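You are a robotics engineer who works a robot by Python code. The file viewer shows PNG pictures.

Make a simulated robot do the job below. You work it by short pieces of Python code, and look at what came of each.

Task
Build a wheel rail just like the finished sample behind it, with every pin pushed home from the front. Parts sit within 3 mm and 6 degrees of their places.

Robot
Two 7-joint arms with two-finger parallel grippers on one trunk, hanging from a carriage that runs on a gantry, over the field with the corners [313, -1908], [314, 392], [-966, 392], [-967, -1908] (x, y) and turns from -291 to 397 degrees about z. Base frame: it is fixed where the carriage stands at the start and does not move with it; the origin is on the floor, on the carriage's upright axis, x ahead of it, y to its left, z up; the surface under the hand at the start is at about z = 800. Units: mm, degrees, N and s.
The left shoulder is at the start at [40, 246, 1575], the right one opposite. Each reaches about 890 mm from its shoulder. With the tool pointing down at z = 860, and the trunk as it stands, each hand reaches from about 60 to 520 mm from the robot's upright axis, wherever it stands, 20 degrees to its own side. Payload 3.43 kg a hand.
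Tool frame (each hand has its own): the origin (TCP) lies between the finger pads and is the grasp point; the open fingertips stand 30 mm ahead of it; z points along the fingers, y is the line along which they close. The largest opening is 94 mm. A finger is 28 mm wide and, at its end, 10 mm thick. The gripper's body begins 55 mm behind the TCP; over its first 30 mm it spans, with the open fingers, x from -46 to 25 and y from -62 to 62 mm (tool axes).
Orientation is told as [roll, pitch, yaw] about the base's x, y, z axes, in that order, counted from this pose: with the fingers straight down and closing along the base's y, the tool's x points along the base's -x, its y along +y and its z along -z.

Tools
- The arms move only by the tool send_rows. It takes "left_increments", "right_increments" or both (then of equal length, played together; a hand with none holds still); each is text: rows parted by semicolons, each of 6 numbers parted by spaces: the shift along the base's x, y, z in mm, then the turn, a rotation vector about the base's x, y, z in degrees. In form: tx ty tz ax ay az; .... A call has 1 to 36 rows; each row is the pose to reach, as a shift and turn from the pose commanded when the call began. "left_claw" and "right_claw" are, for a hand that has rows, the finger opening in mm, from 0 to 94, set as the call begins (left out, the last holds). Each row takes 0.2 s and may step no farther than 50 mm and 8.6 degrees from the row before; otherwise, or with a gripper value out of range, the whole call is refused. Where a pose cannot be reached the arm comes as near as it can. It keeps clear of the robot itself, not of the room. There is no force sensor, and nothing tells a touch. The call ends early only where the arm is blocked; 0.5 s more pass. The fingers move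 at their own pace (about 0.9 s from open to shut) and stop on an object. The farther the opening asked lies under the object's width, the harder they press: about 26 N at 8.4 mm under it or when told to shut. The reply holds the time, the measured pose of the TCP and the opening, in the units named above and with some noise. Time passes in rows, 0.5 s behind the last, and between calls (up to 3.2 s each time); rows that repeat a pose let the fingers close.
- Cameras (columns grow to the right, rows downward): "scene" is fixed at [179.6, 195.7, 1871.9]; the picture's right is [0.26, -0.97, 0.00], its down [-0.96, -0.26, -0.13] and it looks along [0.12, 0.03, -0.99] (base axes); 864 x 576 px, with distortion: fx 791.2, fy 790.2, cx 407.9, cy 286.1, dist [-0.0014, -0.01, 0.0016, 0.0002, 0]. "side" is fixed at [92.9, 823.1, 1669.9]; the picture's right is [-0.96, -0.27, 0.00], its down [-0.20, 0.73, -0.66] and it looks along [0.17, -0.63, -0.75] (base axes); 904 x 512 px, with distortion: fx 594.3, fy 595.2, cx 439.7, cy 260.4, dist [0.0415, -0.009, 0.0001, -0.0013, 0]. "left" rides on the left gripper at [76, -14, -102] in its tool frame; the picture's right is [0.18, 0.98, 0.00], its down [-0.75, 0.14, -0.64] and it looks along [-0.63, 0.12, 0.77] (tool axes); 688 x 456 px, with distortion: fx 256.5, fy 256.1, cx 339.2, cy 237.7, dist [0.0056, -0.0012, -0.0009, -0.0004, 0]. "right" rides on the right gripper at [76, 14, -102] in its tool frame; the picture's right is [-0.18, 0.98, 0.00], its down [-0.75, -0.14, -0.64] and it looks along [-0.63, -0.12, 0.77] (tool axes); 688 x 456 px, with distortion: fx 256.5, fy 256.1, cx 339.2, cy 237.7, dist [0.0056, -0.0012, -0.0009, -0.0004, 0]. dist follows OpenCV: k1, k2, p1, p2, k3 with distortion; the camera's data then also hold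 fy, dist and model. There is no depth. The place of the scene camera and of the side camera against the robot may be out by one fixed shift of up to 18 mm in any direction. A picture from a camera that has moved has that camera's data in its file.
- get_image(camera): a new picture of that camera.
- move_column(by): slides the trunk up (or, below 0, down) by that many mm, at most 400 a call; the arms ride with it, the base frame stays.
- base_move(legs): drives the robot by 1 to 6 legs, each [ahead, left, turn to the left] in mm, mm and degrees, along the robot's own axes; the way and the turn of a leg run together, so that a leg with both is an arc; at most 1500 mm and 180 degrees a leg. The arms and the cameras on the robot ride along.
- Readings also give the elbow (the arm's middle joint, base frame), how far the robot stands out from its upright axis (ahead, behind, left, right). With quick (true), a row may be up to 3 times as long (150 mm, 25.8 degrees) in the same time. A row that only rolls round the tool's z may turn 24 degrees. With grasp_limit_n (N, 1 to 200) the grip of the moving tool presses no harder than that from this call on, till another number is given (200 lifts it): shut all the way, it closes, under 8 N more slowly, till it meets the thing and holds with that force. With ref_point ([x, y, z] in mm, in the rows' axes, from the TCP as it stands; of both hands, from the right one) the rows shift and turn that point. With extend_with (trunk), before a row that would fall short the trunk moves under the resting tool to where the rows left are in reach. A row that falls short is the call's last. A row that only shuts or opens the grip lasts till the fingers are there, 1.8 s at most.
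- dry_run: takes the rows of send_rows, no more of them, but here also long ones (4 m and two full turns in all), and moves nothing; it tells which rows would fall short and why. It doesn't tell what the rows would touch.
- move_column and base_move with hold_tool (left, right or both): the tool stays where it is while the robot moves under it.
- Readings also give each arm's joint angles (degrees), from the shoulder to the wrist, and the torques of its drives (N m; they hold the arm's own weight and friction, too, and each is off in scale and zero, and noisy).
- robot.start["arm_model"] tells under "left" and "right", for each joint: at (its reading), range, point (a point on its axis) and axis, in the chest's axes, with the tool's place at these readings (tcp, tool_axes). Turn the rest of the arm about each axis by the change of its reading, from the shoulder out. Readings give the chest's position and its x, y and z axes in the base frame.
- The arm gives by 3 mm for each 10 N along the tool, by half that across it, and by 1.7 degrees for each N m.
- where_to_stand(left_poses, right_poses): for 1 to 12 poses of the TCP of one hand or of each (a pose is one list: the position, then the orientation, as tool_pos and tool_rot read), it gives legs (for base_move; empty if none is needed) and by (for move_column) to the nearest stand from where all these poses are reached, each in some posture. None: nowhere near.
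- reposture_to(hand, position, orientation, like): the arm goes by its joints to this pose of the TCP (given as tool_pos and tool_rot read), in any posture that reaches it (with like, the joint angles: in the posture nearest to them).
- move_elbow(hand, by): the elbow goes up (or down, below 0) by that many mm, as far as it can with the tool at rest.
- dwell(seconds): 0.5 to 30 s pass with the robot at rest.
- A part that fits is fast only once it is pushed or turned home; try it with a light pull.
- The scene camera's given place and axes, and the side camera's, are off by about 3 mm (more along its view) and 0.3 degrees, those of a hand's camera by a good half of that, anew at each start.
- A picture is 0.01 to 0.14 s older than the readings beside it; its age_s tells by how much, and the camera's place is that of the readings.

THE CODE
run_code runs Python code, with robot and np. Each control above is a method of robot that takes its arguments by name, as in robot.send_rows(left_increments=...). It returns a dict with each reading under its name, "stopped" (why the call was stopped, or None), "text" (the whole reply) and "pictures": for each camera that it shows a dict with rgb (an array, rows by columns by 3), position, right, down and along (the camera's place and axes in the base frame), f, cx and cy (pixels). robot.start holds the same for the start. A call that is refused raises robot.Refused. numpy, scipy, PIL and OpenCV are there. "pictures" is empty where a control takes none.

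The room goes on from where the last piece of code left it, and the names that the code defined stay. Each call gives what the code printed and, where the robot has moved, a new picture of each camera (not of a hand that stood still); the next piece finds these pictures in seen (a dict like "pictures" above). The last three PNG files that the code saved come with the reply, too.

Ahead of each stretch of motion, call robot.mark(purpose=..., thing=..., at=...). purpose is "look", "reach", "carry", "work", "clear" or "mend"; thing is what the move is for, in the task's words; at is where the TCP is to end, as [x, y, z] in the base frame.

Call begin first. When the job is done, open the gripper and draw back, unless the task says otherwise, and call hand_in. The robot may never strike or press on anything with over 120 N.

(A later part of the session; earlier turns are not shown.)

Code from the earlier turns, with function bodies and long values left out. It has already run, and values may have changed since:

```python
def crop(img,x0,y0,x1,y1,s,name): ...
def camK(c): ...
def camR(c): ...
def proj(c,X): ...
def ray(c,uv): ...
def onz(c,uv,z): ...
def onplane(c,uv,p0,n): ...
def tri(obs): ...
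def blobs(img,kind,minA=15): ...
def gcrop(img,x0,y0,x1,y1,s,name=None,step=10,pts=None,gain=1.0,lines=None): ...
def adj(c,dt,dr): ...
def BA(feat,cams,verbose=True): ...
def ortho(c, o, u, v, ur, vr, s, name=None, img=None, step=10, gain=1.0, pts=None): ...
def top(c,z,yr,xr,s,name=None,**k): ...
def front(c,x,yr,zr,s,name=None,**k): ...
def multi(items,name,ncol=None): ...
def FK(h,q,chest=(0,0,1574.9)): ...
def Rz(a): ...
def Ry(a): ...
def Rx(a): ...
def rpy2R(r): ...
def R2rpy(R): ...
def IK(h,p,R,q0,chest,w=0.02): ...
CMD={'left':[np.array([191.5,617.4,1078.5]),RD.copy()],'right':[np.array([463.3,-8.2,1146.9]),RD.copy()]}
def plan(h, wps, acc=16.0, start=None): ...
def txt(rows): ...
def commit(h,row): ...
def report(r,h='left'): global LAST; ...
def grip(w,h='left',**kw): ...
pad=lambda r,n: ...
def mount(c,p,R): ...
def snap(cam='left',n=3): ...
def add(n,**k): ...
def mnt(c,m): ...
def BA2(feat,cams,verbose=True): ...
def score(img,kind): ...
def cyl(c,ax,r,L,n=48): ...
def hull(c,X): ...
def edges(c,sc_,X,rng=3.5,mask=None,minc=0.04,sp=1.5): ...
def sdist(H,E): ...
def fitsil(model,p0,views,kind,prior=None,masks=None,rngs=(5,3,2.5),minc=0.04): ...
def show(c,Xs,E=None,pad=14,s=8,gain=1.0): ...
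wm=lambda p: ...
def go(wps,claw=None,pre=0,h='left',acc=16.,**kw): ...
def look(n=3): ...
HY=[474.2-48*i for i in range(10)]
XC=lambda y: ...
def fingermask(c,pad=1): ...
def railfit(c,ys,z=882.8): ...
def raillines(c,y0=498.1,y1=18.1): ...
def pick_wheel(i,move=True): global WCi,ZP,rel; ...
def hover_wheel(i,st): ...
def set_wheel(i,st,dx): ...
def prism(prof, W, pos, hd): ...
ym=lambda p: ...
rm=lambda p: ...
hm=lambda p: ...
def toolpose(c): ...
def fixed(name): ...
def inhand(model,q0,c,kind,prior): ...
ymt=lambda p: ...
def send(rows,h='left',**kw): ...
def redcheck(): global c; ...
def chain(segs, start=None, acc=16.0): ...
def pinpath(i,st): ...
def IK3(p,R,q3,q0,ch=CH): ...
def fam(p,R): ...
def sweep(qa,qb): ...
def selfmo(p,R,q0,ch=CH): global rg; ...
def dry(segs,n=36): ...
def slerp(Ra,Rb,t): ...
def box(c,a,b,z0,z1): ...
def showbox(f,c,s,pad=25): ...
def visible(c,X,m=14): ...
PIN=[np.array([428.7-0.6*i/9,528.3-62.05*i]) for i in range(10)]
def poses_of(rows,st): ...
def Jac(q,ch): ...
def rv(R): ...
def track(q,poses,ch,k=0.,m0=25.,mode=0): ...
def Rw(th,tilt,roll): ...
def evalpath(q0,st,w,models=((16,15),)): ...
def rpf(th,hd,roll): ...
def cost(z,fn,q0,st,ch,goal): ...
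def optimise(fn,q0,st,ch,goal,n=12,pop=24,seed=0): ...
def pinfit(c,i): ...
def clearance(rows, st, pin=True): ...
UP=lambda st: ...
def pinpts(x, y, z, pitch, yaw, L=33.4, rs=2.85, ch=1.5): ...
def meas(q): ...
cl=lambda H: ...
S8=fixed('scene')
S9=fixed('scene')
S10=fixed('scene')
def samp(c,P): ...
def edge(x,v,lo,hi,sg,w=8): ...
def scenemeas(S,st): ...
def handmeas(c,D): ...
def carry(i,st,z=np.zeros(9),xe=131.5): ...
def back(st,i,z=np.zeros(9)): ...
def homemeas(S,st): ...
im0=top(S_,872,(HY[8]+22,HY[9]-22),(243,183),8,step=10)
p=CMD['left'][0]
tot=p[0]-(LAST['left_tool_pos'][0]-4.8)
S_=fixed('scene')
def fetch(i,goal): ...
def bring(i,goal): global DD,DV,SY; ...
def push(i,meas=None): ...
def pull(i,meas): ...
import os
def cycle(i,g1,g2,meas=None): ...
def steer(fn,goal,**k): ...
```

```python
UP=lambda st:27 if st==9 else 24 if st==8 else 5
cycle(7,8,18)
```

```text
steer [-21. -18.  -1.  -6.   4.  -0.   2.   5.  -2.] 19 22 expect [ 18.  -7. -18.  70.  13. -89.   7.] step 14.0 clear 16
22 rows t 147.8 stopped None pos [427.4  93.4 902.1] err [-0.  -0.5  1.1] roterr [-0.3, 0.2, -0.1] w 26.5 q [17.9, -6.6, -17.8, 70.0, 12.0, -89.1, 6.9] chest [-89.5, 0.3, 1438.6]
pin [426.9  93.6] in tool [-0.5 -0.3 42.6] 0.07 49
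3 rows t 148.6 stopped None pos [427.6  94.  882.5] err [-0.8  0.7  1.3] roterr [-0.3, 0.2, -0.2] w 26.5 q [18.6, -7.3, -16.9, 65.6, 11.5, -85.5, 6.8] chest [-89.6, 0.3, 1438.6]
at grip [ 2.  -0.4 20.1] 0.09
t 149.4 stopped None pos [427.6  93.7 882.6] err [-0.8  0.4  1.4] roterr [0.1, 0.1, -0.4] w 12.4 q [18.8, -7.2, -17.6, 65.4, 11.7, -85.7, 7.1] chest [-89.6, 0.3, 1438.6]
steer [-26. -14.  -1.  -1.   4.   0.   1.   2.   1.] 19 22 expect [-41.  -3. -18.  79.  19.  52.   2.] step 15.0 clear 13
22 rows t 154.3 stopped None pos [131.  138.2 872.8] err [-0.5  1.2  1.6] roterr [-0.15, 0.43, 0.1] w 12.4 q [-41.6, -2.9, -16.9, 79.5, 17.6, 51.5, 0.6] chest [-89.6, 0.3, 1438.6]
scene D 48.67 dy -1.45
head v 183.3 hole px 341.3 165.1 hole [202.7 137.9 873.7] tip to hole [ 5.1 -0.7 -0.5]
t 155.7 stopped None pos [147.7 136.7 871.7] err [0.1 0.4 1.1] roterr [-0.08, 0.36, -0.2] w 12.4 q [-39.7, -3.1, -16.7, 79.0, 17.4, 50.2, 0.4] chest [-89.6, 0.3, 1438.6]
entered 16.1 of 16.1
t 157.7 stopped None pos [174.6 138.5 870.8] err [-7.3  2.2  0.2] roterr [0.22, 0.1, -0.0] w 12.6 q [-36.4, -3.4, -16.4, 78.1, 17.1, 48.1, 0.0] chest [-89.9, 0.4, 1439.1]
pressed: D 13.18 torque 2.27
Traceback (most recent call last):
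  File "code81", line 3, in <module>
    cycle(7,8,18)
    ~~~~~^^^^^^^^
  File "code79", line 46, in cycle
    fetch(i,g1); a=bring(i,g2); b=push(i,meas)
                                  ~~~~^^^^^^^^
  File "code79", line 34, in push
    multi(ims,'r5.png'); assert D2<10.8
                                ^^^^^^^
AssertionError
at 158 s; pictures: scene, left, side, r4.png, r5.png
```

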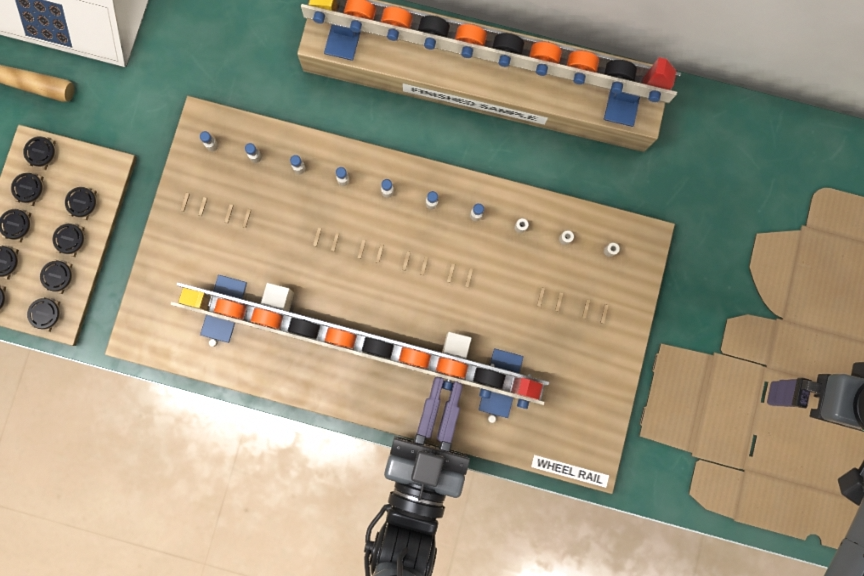

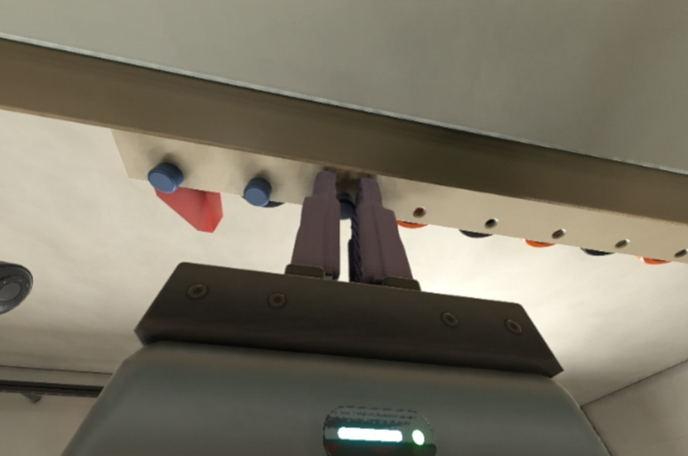

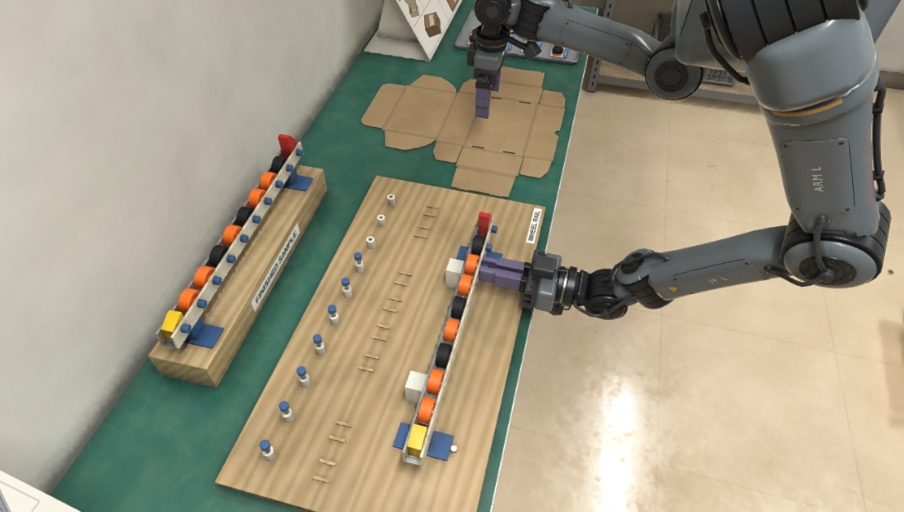

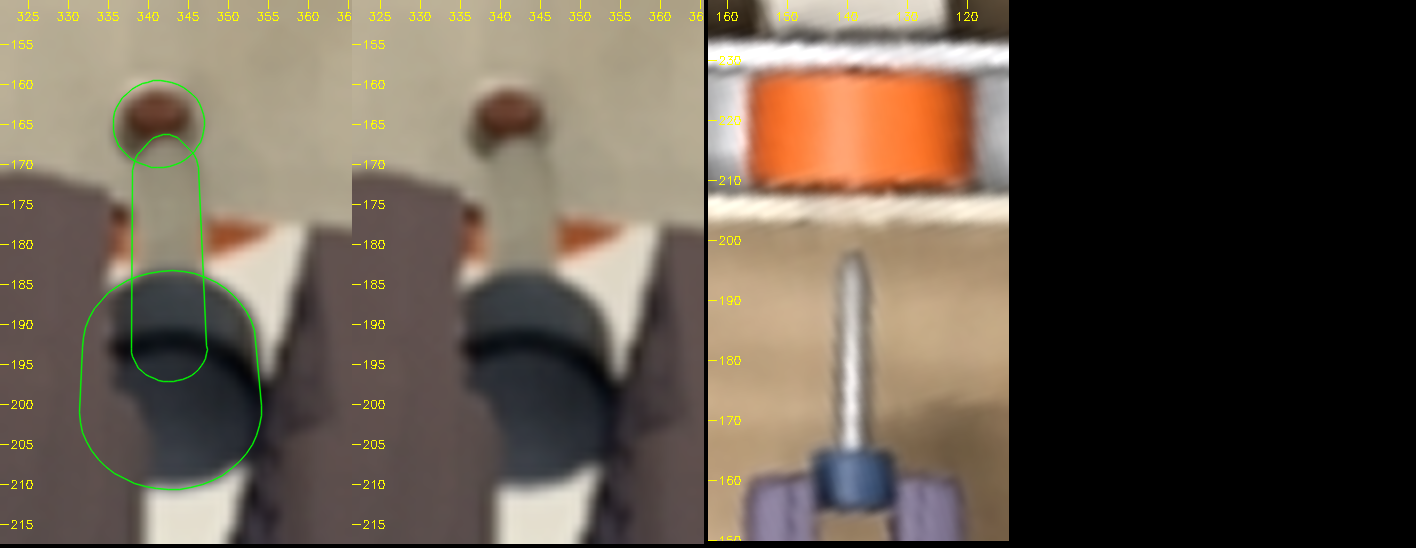

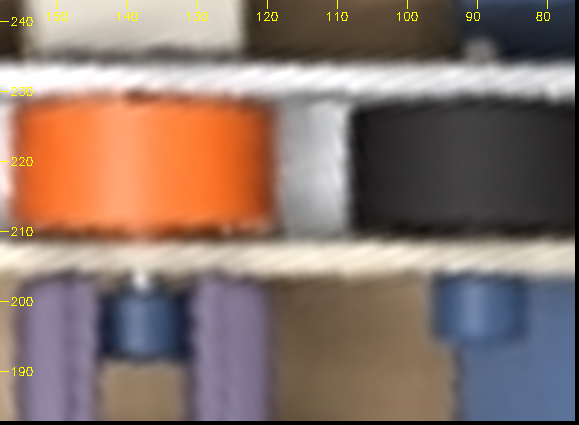

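```python
def to(xs,y=None,z=None,**kw):
    p=CMD['left'][0]; y=p[1] if y is None else y; z=p[2] if z is None else z
    return send([[x-p[0],y-p[1],z-p[2],0,0,0] for x in xs],**kw)
def tips(i,meas=None,D=13.2):
    meas=meas or (lambda S_:scenemeas(S_,i)[0]); p=CMD['left'][0].copy(); xn=LAST['left_tool_pos'][0]
    robot.mark(purpose='work',thing='pin',at=[166.2,HY[i]-1,p[2]])
    to([(p[0]+xn)/2,xn,xn],left_claw=19); assert LAST['left_width']>17
    xb=176.3-D-4
    to([xn-5,(xn-5+xb)/2-1,xb],y=HY[i]-1)
    r=grip(0); assert r['left_width']<3
    to([xb+4,xb+9,xb+14,178,181.5])
    S1_=fixed('scene'); print('tips: torque',LAST['left_joint torques'][0])
    im=top(S1_,872,(HY[i]+20,HY[i]-62),(243,183),7,step=10); multi([im],'r5.png'); return im
a=tips(7)
```

```text
t 158.5 stopped None pos [174.5 136.  870.1] err [-0.1 -0.3 -0.5] roterr [0.24, 0.12, 0.1] w 18.6 q [-36.7, -3.4, -16.5, 78.3, 17.1, 48.1, 0.0] chest [-88.4, -0.4, 1439.2]
t 159.4 stopped None pos [159.4 136.4 870.8] err [ 0.3 -0.8  0.2] roterr [0.16, 0.18, -0.0] w 18.7 q [-38.3, -3.3, -16.6, 78.5, 17.3, 49.5, 0.1] chest [-88.6, -0.4, 1439.2]
t 160.2 stopped None pos [159.5 136.7 870.8] err [ 0.4 -0.5  0.2] roterr [0.31, 0.05, -0.1] w 0.0 q [-38.3, -3.2, -16.6, 78.6, 17.3, 49.5, 0.1] chest [-88.5, -0.4, 1439.2]
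t 161.4 stopped None pos [164.7 136.8 870.1] err [-16.8  -0.4  -0.5] roterr [0.18, -0.16, -0.1] w 0.0 q [-37.0, -3.3, -16.4, 78.0, 17.0, 49.1, 0.1] chest [-91.7, -0.3, 1439.7]
tips: torque 8.85
at 161 s; pictures: scene, right, left, side, r5.png
```

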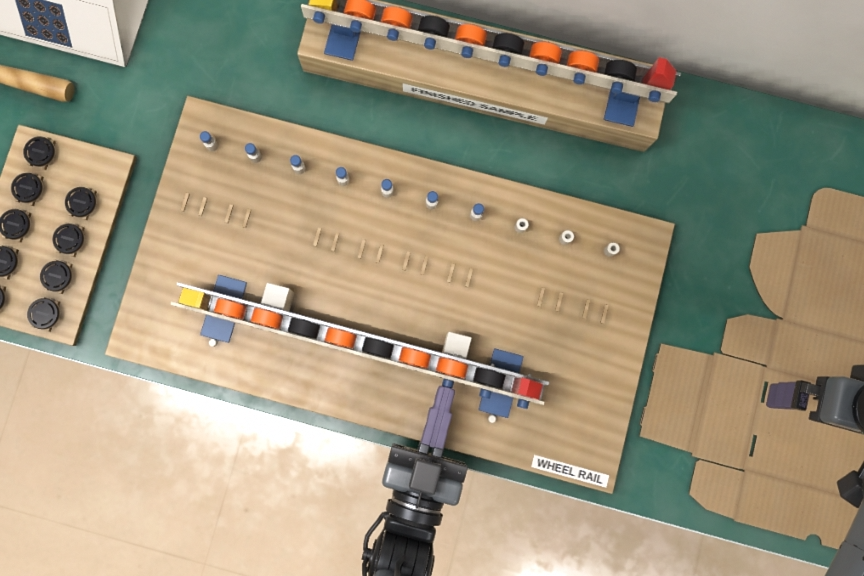

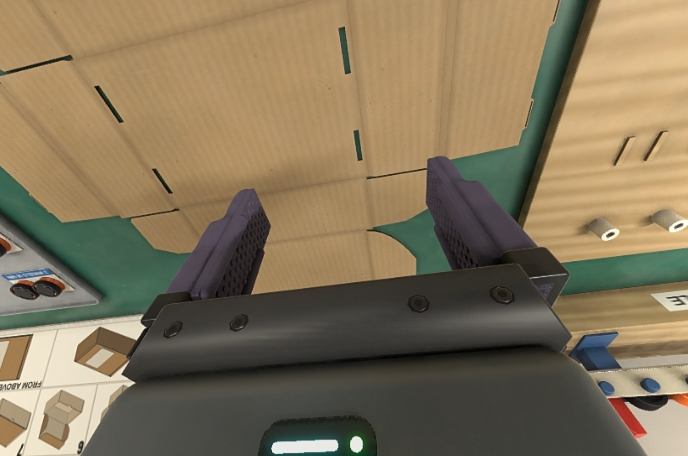

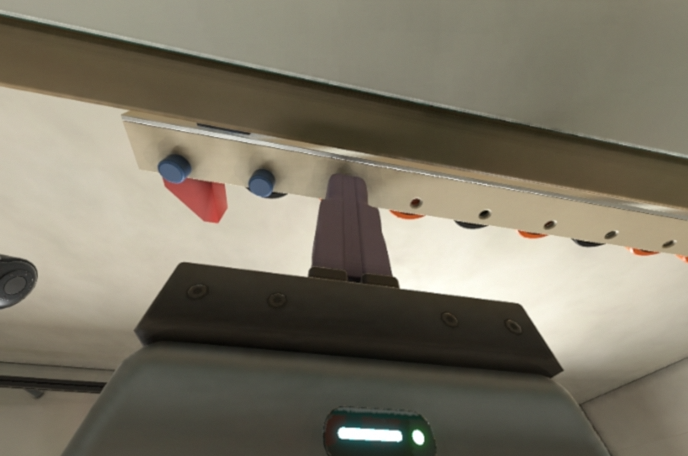

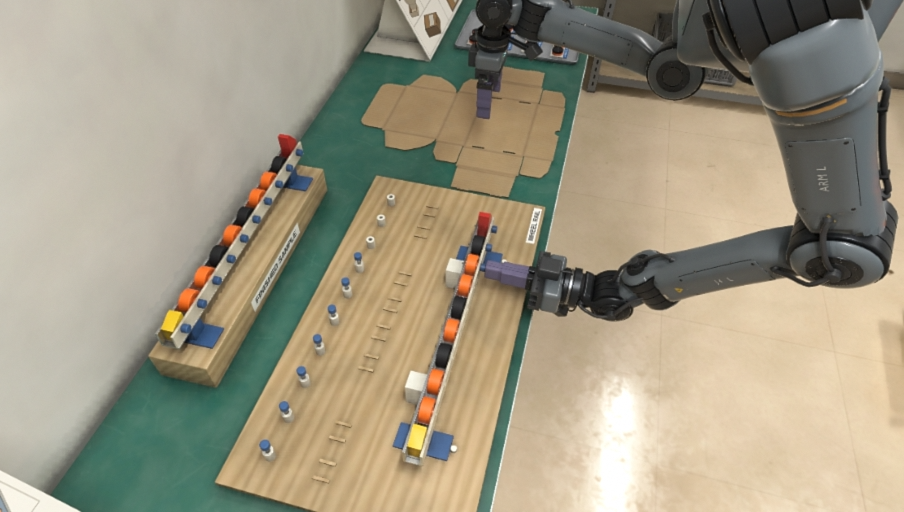

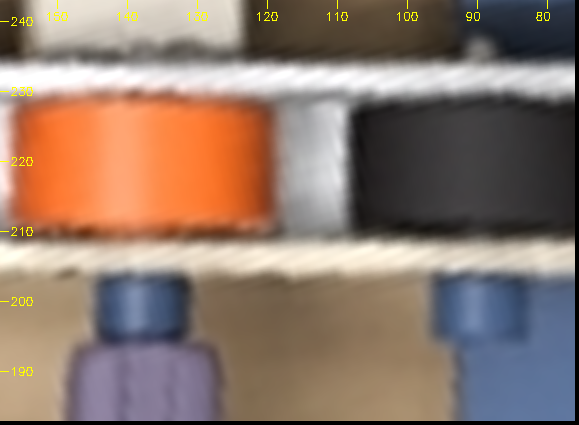

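```python
robot.mark(purpose='work',thing='pin',at=[167,137.2,870.6])
to([175,168,163.5])
r=grip(19); assert r['left_width']>17
to([167.5,172])
r=grip(0); print(r['left_width'])
S0_=fixed('scene'); print('before pull',scenemeas(S0_,7)[0])
assert 11<r['left_width']<14.5
to([169.5,167.2])
S2_=fixed('scene'); D3=scenemeas(S2_,7)[0]; print('pulled D',D3,LAST['left_joint torques'][0],LAST['left_tool_pos'])
multi([top(S0_,872,(HY[7]+20,HY[7]-62),(243,183),7,step=10),top(S2_,872,(HY[7]+20,HY[7]-62),(243,183),7,step=10)],'r4.png')
assert D3<10.95
robot.mark(purpose='clear',thing='pin',at=CMD['left'][0].tolist())
grip(26)
```

```text
t 162.3 stopped None pos [164.3 136.6 870.4] err [ 0.8 -0.6 -0.2] roterr [0.23, -0.02, 0.2] w 0.0 q [-37.7, -3.4, -16.5, 78.2, 17.2, 49.4, 0.0] chest [-89.0, 1.3, 1439.0]
t 163.0 stopped None pos [164.9 136.7 871.1] err [ 1.4 -0.5  0.5] roterr [0.3, -0.1, 0.1] w 19.1 q [-37.7, -3.4, -16.5, 78.3, 17.2, 49.3, 0.0] chest [-89.3, 1.1, 1439.1]
t 163.7 stopped None pos [172.1 136.5 871.1] err [ 0.1 -0.7  0.5] roterr [0.25, -0.01, 0.1] w 19.1 q [-36.9, -3.4, -16.4, 78.2, 17.1, 48.6, 0.0] chest [-89.2, 1.1, 1439.1]
t 164.5 stopped None pos [172.  136.4 871.2] err [ 0.  -0.8  0.6] roterr [0.29, -0.11, -0.1] w 12.8 q [-36.9, -3.4, -16.4, 78.2, 17.1, 48.6, 0.0] chest [-89.3, 1.1, 1439.1]
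12.8
before pull 10.466917296629276
t 165.2 stopped None pos [170.6 136.2 871.3] err [ 3.4 -1.   0.7] roterr [0.28, 0.01, 0.1] w 12.8 q [-37.2, -3.3, -16.4, 78.4, 17.1, 48.6, 0.0] chest [-88.8, 1.0, 1439.1]
pulled D 10.363932449418002 -7.03 [170.6, 136.2, 871.3]
t 166.1 stopped None pos [167.  136.7 871.4] err [-0.2 -0.5  0.8] roterr [0.22, 0.1, -0.1] w 27.1 q [-37.5, -3.3, -16.5, 78.5, 17.1, 48.8, 0.0] chest [-89.2, 1.1, 1439.1]
at 166 s; pictures: scene, right, left, side, r4.png
```

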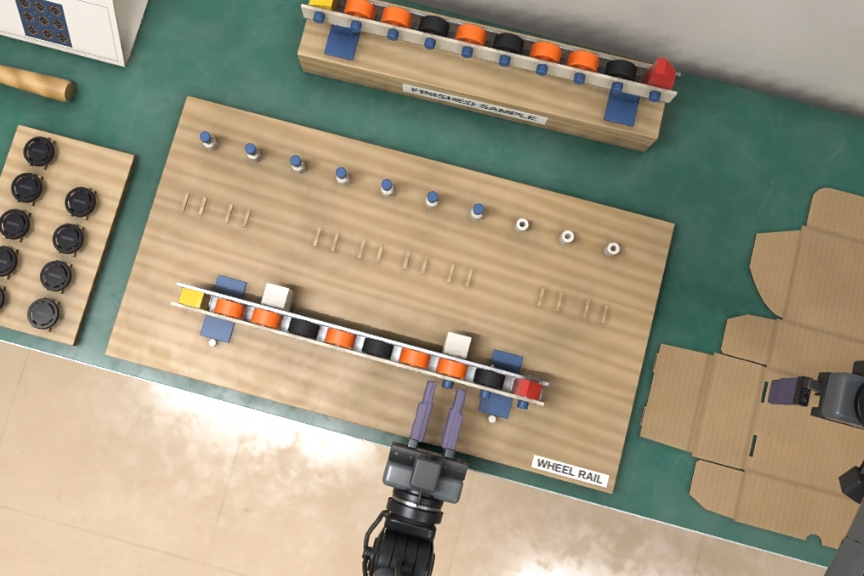

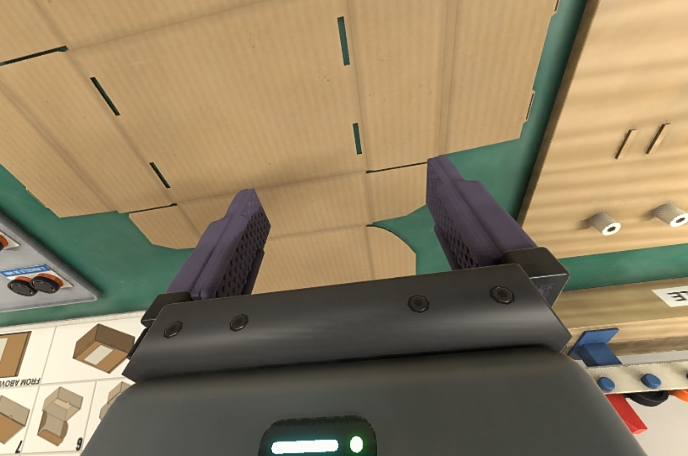

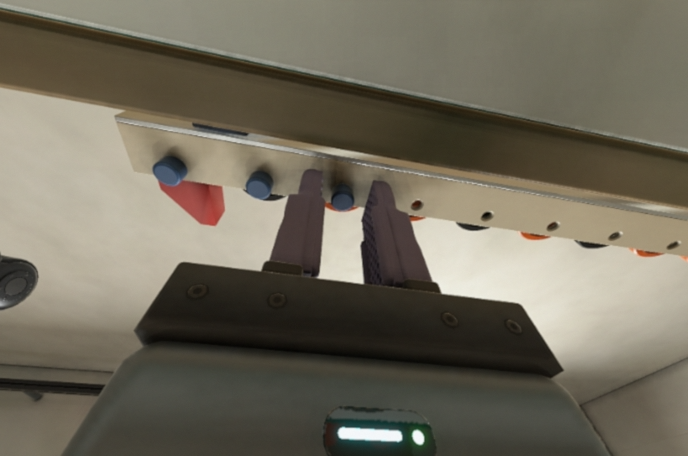

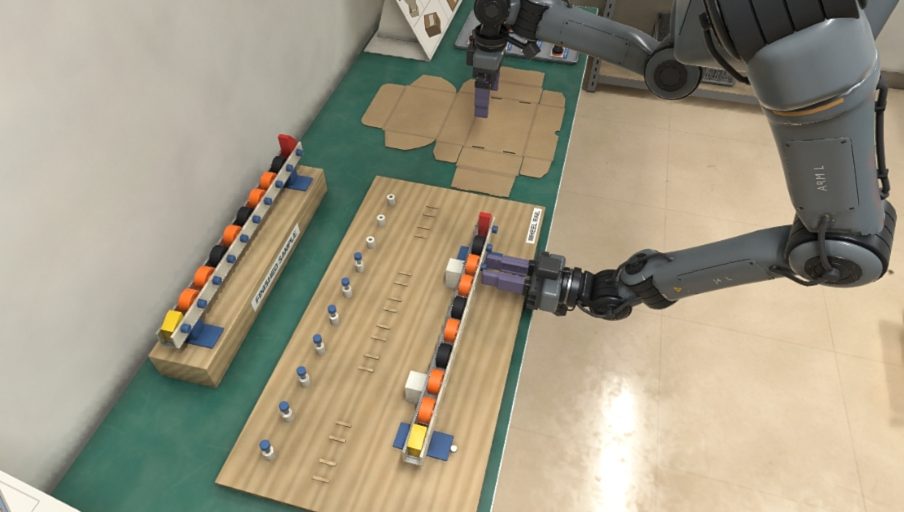

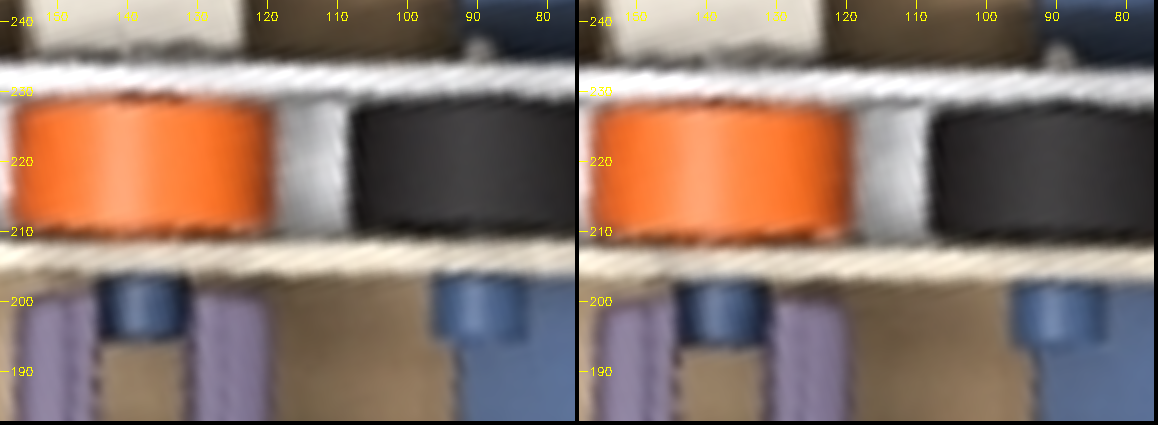

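```python
q=np.array(LAST['left_joint angles']); ch=np.array([-89.3,0.1,LAST['chest position'][2]]); st=[CMD['left'][0].copy(),CMD['left'][1].copy()]
for g in (0,6,12):
    fn=lambda z:back(7,6,z)
    z=optimise(fn,q,st,ch,g); C,Q,rows=cost(z,fn,q,st,ch,g); print(g,z.round(0),round(C),len(rows),Q[-1].round(0),round(clearance(rows[1:],st,False)))
```

```text
0 [-16. -14.  -2.  -1.  -0.   0.  -1.   7.  -0.] 17 21 [ 16.  -3. -11.  74.   4. -90.   8.] 17
6 [-18. -11.  -1.   1.   1.  -1.  -1.   3.   1.] 17 21 [ 16.  -3. -12.  74.   9. -90.   3.] 17
12 [-13. -10.  -2.  -4.   1.  -1.   0.   6.   1.] 17 21 [ 16.  -4. -12.  73.  14. -90.  -1.] 17
at 166 s; pictures: none, as the robot has not moved
```

```python
fetch(6,6); a=bring(6,12)
```

```text
steer [-18. -11.  -1.   1.   1.  -1.  -1.   3.   1.] 17 21 expect [ 16.  -3. -12.  74.   9. -90.   3.] step 14.0 clear 17
21 rows t 170.7 stopped None pos [427.7 156.8 902. ] err [0.2 0.8 1. ] roterr [-0.3, 0.0, -0.2] w 27.1 q [15.7, -3.5, -11.0, 74.1, 8.5, -90.1, 3.0] chest [-89.2, 1.1, 1439.1]
pin [428.5 155.4] in tool [ 0.6 -1.5 42.6] 0.12 49
3 rows t 171.6 stopped None pos [426.5 154.8 881.2] err [-1.1  0.4  0. ] roterr [-0.3, -0.1, -0.2] w 27.1 q [15.9, -4.0, -10.7, 70.5, 8.3, -86.7, 3.0] chest [-89.3, 1.1, 1439.1]
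at grip [-0.3  0.3 21.3] 0.09
t 172.6 stopped None pos [426.6 154.7 881. ] err [-1.   0.3 -0.2] roterr [0.1, 0.1, -0.2] w 12.8 q [16.1, -3.7, -11.4, 70.2, 8.5, -86.8, 3.4] chest [-89.3, 1.1, 1439.1]
steer [-13.  -6.  -1.  -3.   3.  -0.   5.   5.   0.] 18 22 expect [-42.  -0. -12.  81.  15.  52.   3.] step 15.0 clear 13
22 rows t 177.4 stopped None pos [131.2 184.9 871.6] err [-0.3 -0.1  0.4] roterr [-0.0, 0.3, -0.3] w 12.2 q [-42.5, -0.2, -11.7, 81.1, 13.5, 51.3, 2.5] chest [-89.2, 1.1, 1439.1]
scene D 49.46 dy -0.74
head v 186.5 hole px 342.5 167.5 hole [202.7 184.8 872.4] tip to hole [ 5.9  0.4 -0.3]
at 177 s; pictures: scene, left, side, r4.png
```

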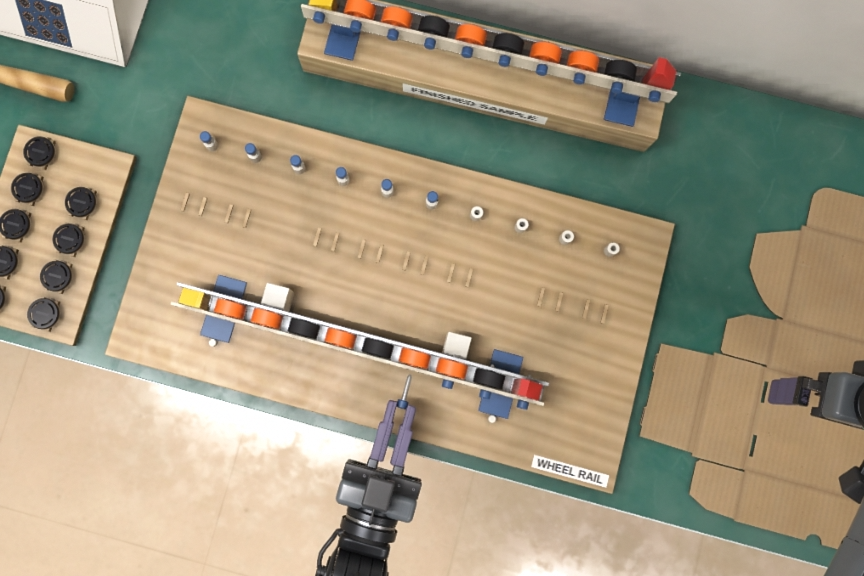

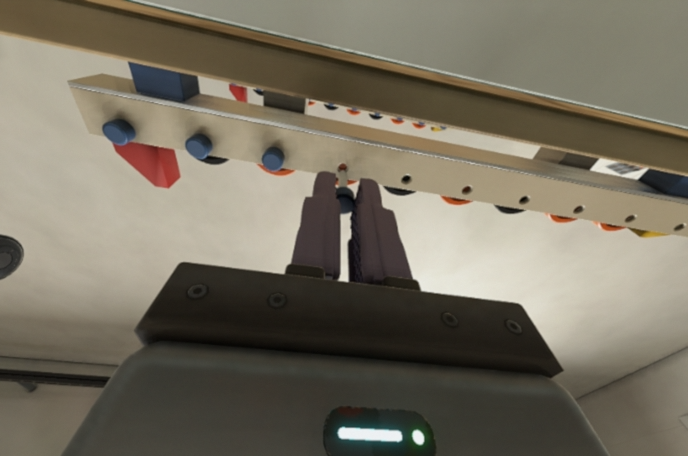

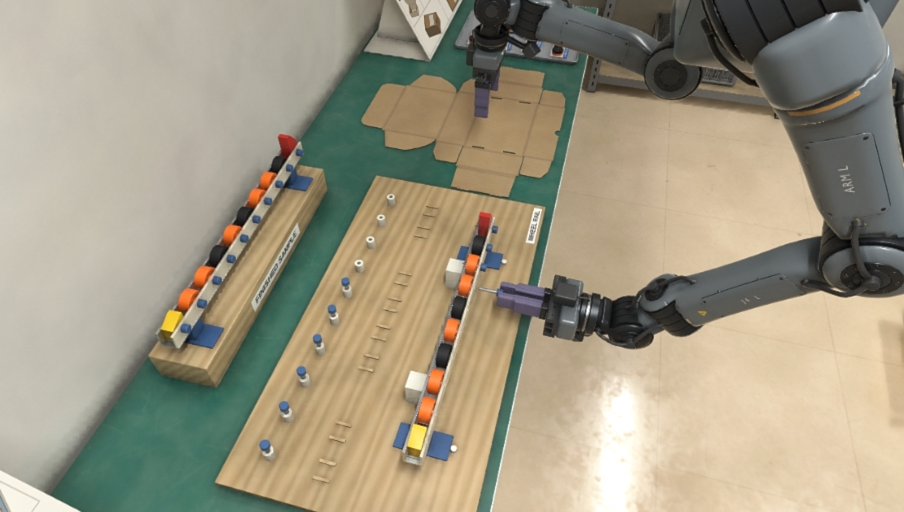

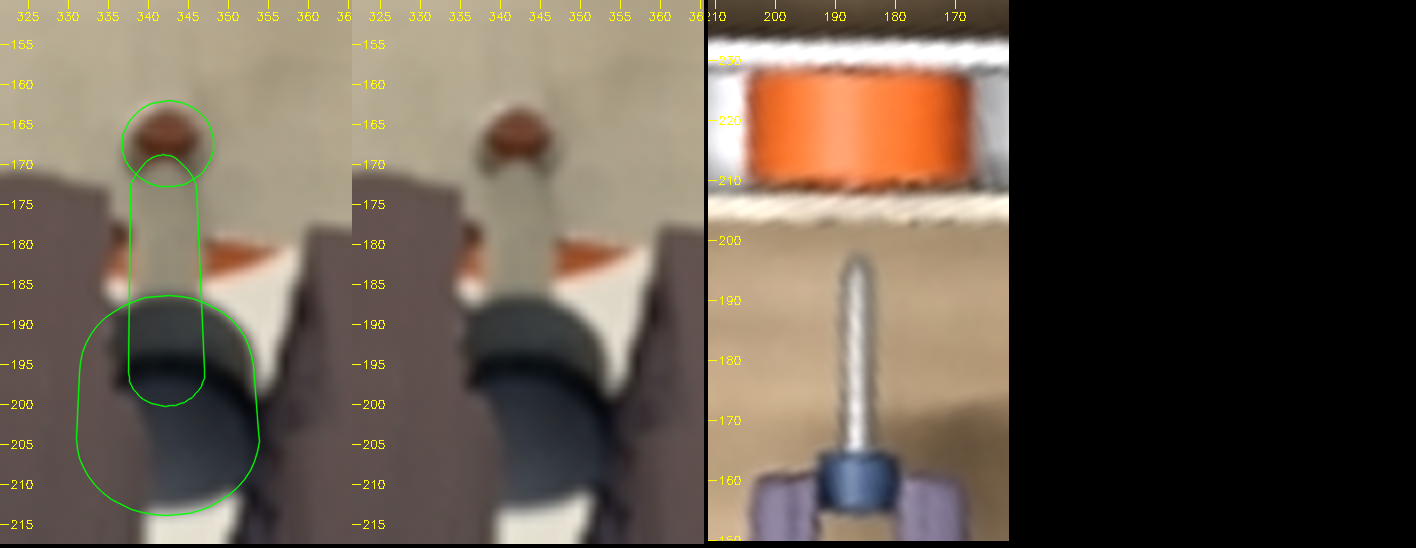

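```python
DV[1]=0.0
b=push(6)
for f in('r5.png','r6.png'): os.remove(f)
multi(b,'r4.png')
```

```text
t 178.8 stopped None pos [147.8 185.4 871.5] err [-0.6  0.4  0.8] roterr [-0.0, 0.5, -0.2] w 12.2 q [-40.9, -0.3, -11.7, 81.0, 13.4, 49.7, 2.4] chest [-89.3, 1.2, 1439.1]
entered 16.6 of 16.9
t 180.7 stopped None pos [172.4 185.3 870.3] err [-10.6   0.3  -0.4] roterr [-0.08, 0.48, -0.4] w 12.7 q [-37.9, -0.2, -11.5, 80.7, 12.9, 47.1, 2.3] chest [-92.1, 0.9, 1438.8]
pressed: D 10.47 torque 3.89
t 181.6 stopped None pos [171.6 184.8 871.2] err [ 3.8 -0.2  0.5] roterr [-0.06, 0.38, -0.3] w 12.6 q [-38.6, -0.2, -11.5, 81.0, 13.0, 47.3, 2.3] chest [-88.2, -0.1, 1437.1]
pulled: D 10.35 torque -7.18
t 182.6 stopped None pos [166.7 185.4 871.1] err [-1.1  0.4  0.4] roterr [0.07, 0.01, -0.4] w 25.5 q [-38.6, -0.2, -11.5, 80.5, 13.1, 48.3, 2.3] chest [-89.2, -0.4, 1439.7]
at 183 s; pictures: scene, left, side, r4.png
```

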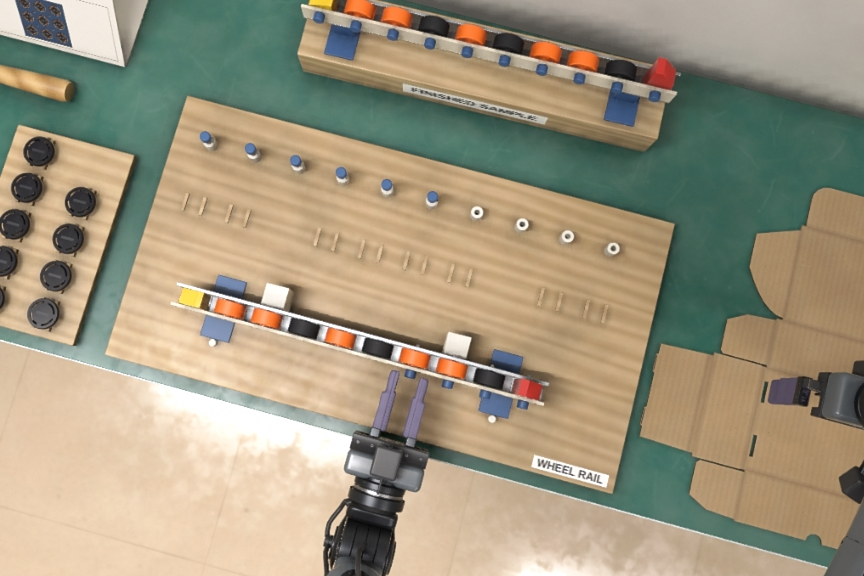

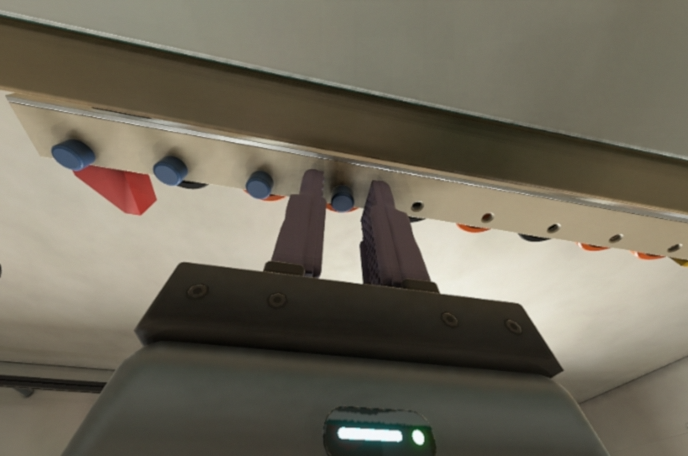

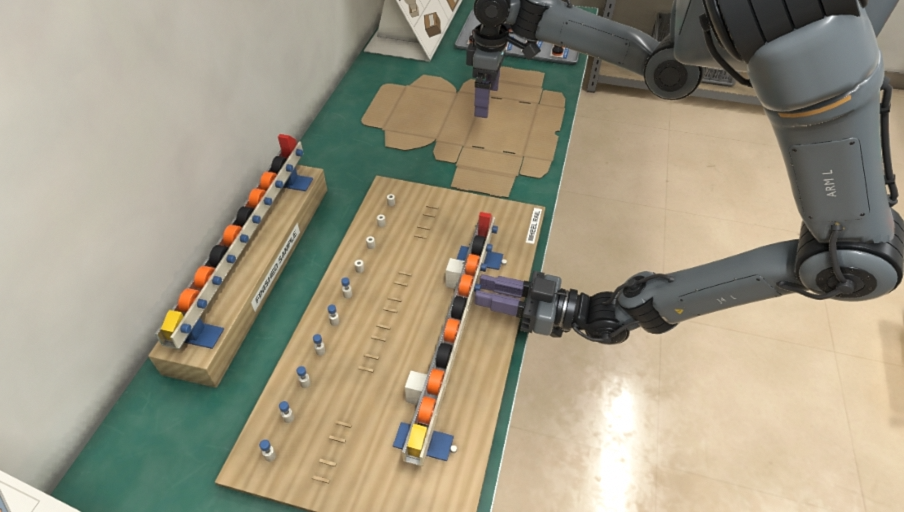

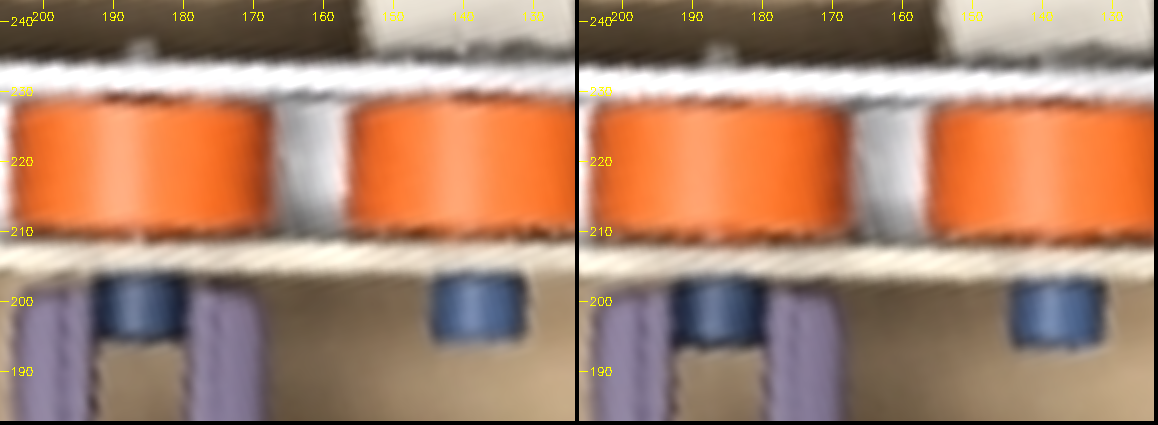

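```python
def cycle(i,g1,g2,meas=None):
    global SY
    fetch(i,g1); a=bring(i,g2)
    assert abs(DV[1]-SY-.4)<1.4
    DV[1]=.6*DV[1]+.4*(SY+.2); SY=DV[1]
    b=push(i,meas)
    for f in('r5.png','r6.png'): os.remove(f)
    multi([a[0][:424],*b],'r4.png')
cycle(5,3,6)
```

```text
steer [-5. -4. -1.  1. -1.  0. -1.  1. -0.] 16 21 expect [ 15.  -1.  -4.  76.   5. -90.  -1.] step 14.0 clear 18
21 rows t 187.2 stopped None pos [425.7 217.6 900.7] err [-1.9 -0.4 -0.3] roterr [-0.0, 0.1, 0.2] w 25.5 q [14.4, -0.9, -4.0, 76.2, 4.8, -90.7, -0.5] chest [-89.2, -0.4, 1439.7]
pin [426.6 216.9] in tool [-0.8 -1.7 40.4] 0.1 49
3 rows t 188.3 stopped None pos [430.4 215.7 882.5] err [ 1.4 -0.7  0.8] roterr [0.1, 0.0, 0.2] w 25.5 q [15.4, -1.3, -4.0, 71.8, 4.7, -87.3, -0.4] chest [-89.1, -0.4, 1439.7]
at grip [ 2.4  0.3 23.5] 0.06
t 189.0 stopped None pos [430.5 215.6 882.4] err [ 1.5 -0.8  0.7] roterr [0.1, 0.0, 0.2] w 12.4 q [15.4, -1.3, -4.0, 71.8, 4.7, -87.2, -0.4] chest [-89.1, -0.4, 1439.7]
steer [-5. -0. -0.  2.  2. -1. -2. -0. -1.] 17 22 expect [-43.   1.  -5.  82.   7.  52.   3.] step 14.0 clear 13
22 rows t 193.8 stopped None pos [131.  232.9 872.4] err [-0.5 -0.1  1.2] roterr [0.12, 0.14, 0.2] w 12.3 q [-43.8, 0.4, -3.6, 82.6, 5.0, 51.3, 1.6] chest [-89.1, -0.3, 1440.0]
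scene D 48.99 dy -0.54
head v 180.6 hole px 342.6 165.5 hole [202.7 232.7 873.1] tip to hole [5.4 0.1 1.7]
t 195.2 stopped None pos [147.2 232.6 873.3] err [-0.7 -0.3  0.5] roterr [0.12, 0.14, -0.0] w 12.3 q [-42.2, 0.5, -3.5, 82.8, 4.9, 49.5, 1.6] chest [-89.2, -0.4, 1440.0]
entered 16.0 of 16.4
t 197.1 stopped None pos [174.5 233.3 870.8] err [-8.1  0.4 -2. ] roterr [0.06, 0.38, 0.1] w 12.5 q [-39.0, 0.5, -3.6, 82.3, 4.7, 46.6, 1.5] chest [-90.1, -0.9, 1438.9]
pressed: D 13.37 torque 2.84
Traceback (most recent call last):
  File "code88", line 9, in <module>
    cycle(5,3,6)
    ~~~~~^^^^^^^
  File "code88", line 6, in cycle
    b=push(i,meas)
  File "code79", line 34, in push
    multi(ims,'r5.png'); assert D2<10.8
                                ^^^^^^^
AssertionError
at 197 s; pictures: scene, left, side, r4.png, r5.png
```

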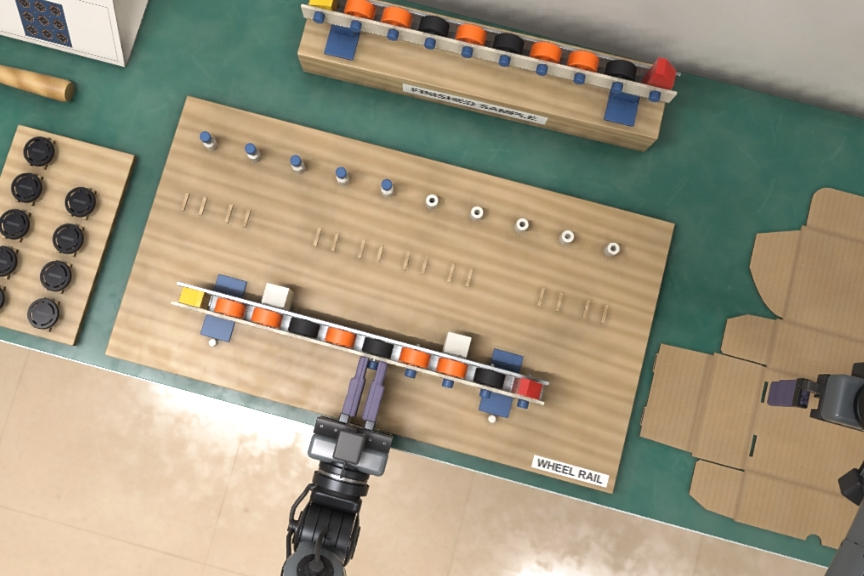

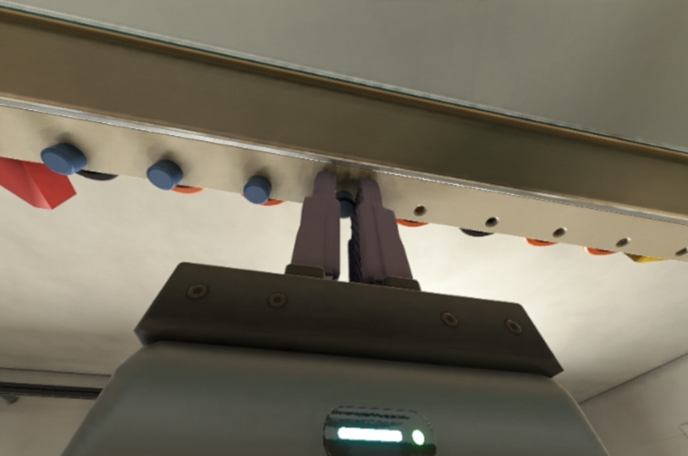

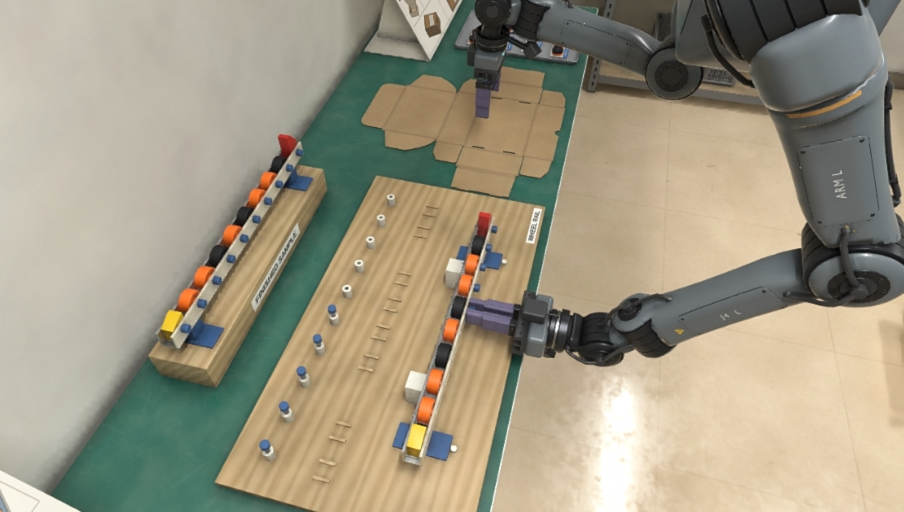

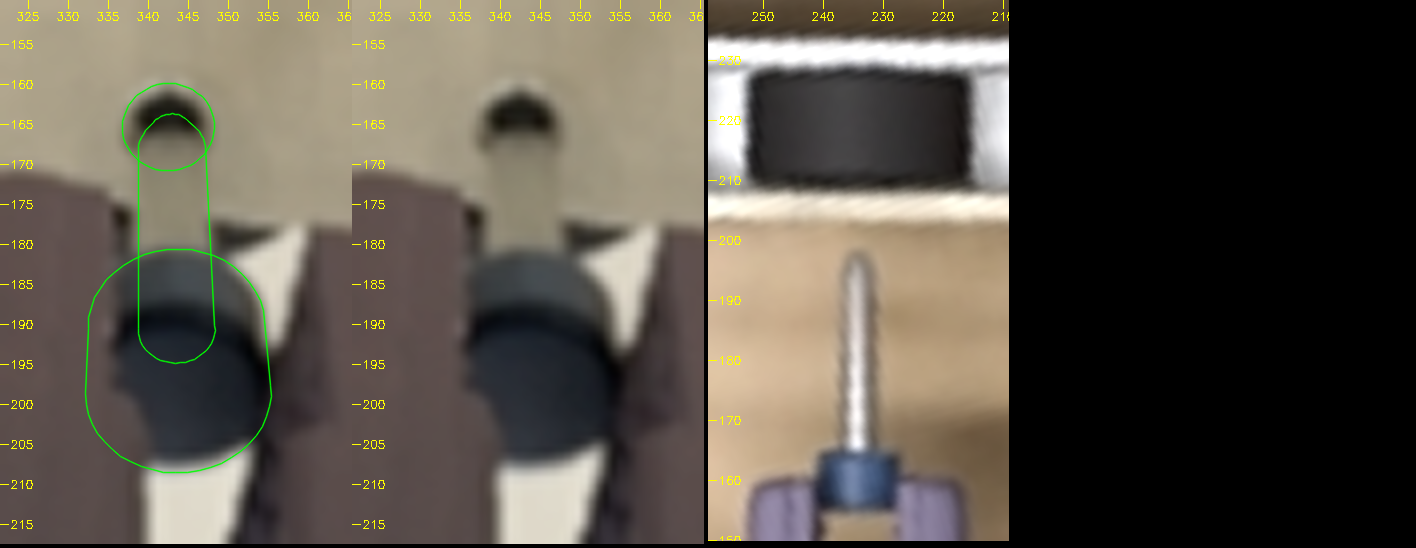

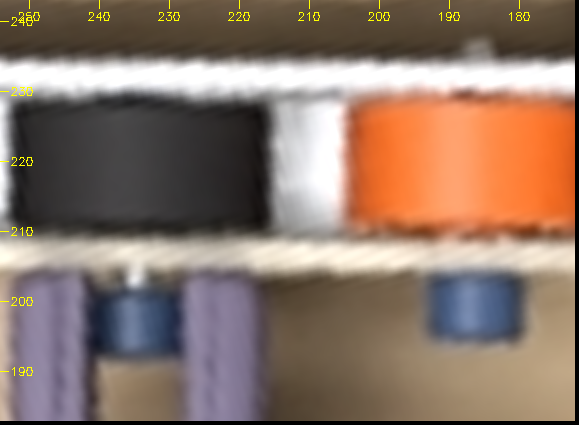

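```python
def repull(i,meas=None):
    meas=meas or (lambda S_:scenemeas(S_,i)[0])
    p=CMD['left'][0]; robot.mark(purpose='work',thing='pin',at=[167,p[1],p[2]])
    to([175,168,163.5],z=871)
    r=grip(19); assert r['left_width']>17
    to([167.5,172])
    r=grip(0); assert 11<r['left_width']<14.5
    S0_=fixed('scene'); D0=meas(S0_); print('before pull',round(D0,2)); 
    a=top(S0_,872,(HY[i]+20,HY[i]-62),(243,183),7,step=10); multi([a],'r6.png'); assert D0<10.85
    to([169.5,167.2])
    S2_=fixed('scene'); D3=meas(S2_); print('pulled D',round(D3,2),LAST['left_joint torques'][0])
    multi([a,top(S2_,872,(HY[i]+20,HY[i]-62),(243,183),7,step=10)],'r6.png'); assert D3<10.95
    robot.mark(purpose='clear',thing='pin',at=CMD['left'][0].tolist())
    grip(26)
tips(5,D=13.4)
print(LAST['left_tool_pos'])
```

```text
t 197.9 stopped None pos [174.6 233.4 872.9] err [0.1 0.5 0.1] roterr [0.26, 0.15, -0.1] w 18.8 q [-39.3, 0.6, -3.6, 82.4, 4.8, 47.0, 1.4] chest [-89.1, 0.6, 1440.2]
t 199.0 stopped None pos [159.9 232.2 872.5] err [ 1.  -1.  -0.3] roterr [0.24, -0.02, -0.0] w 18.8 q [-40.9, 0.5, -3.6, 82.5, 4.9, 48.7, 1.4] chest [-88.8, 0.6, 1440.2]
t 199.7 stopped None pos [159.8 232.1 872.5] err [ 0.9 -1.1 -0.3] roterr [0.24, -0.02, 0.1] w 0.0 q [-40.9, 0.5, -3.6, 82.5, 4.9, 48.7, 1.4] chest [-88.9, 0.5, 1440.2]
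t 200.9 stopped None pos [165.4 231.9 872.6] err [-16.1  -1.3  -0.2] roterr [0.24, -0.14, -0.1] w 0.0 q [-39.6, 0.5, -3.6, 82.1, 4.8, 48.2, 1.4] chest [-92.6, -0.4, 1440.3]
tips: torque 8.2
[165.4, 231.9, 872.6]
at 201 s; pictures: scene, left, side, r5.png
```

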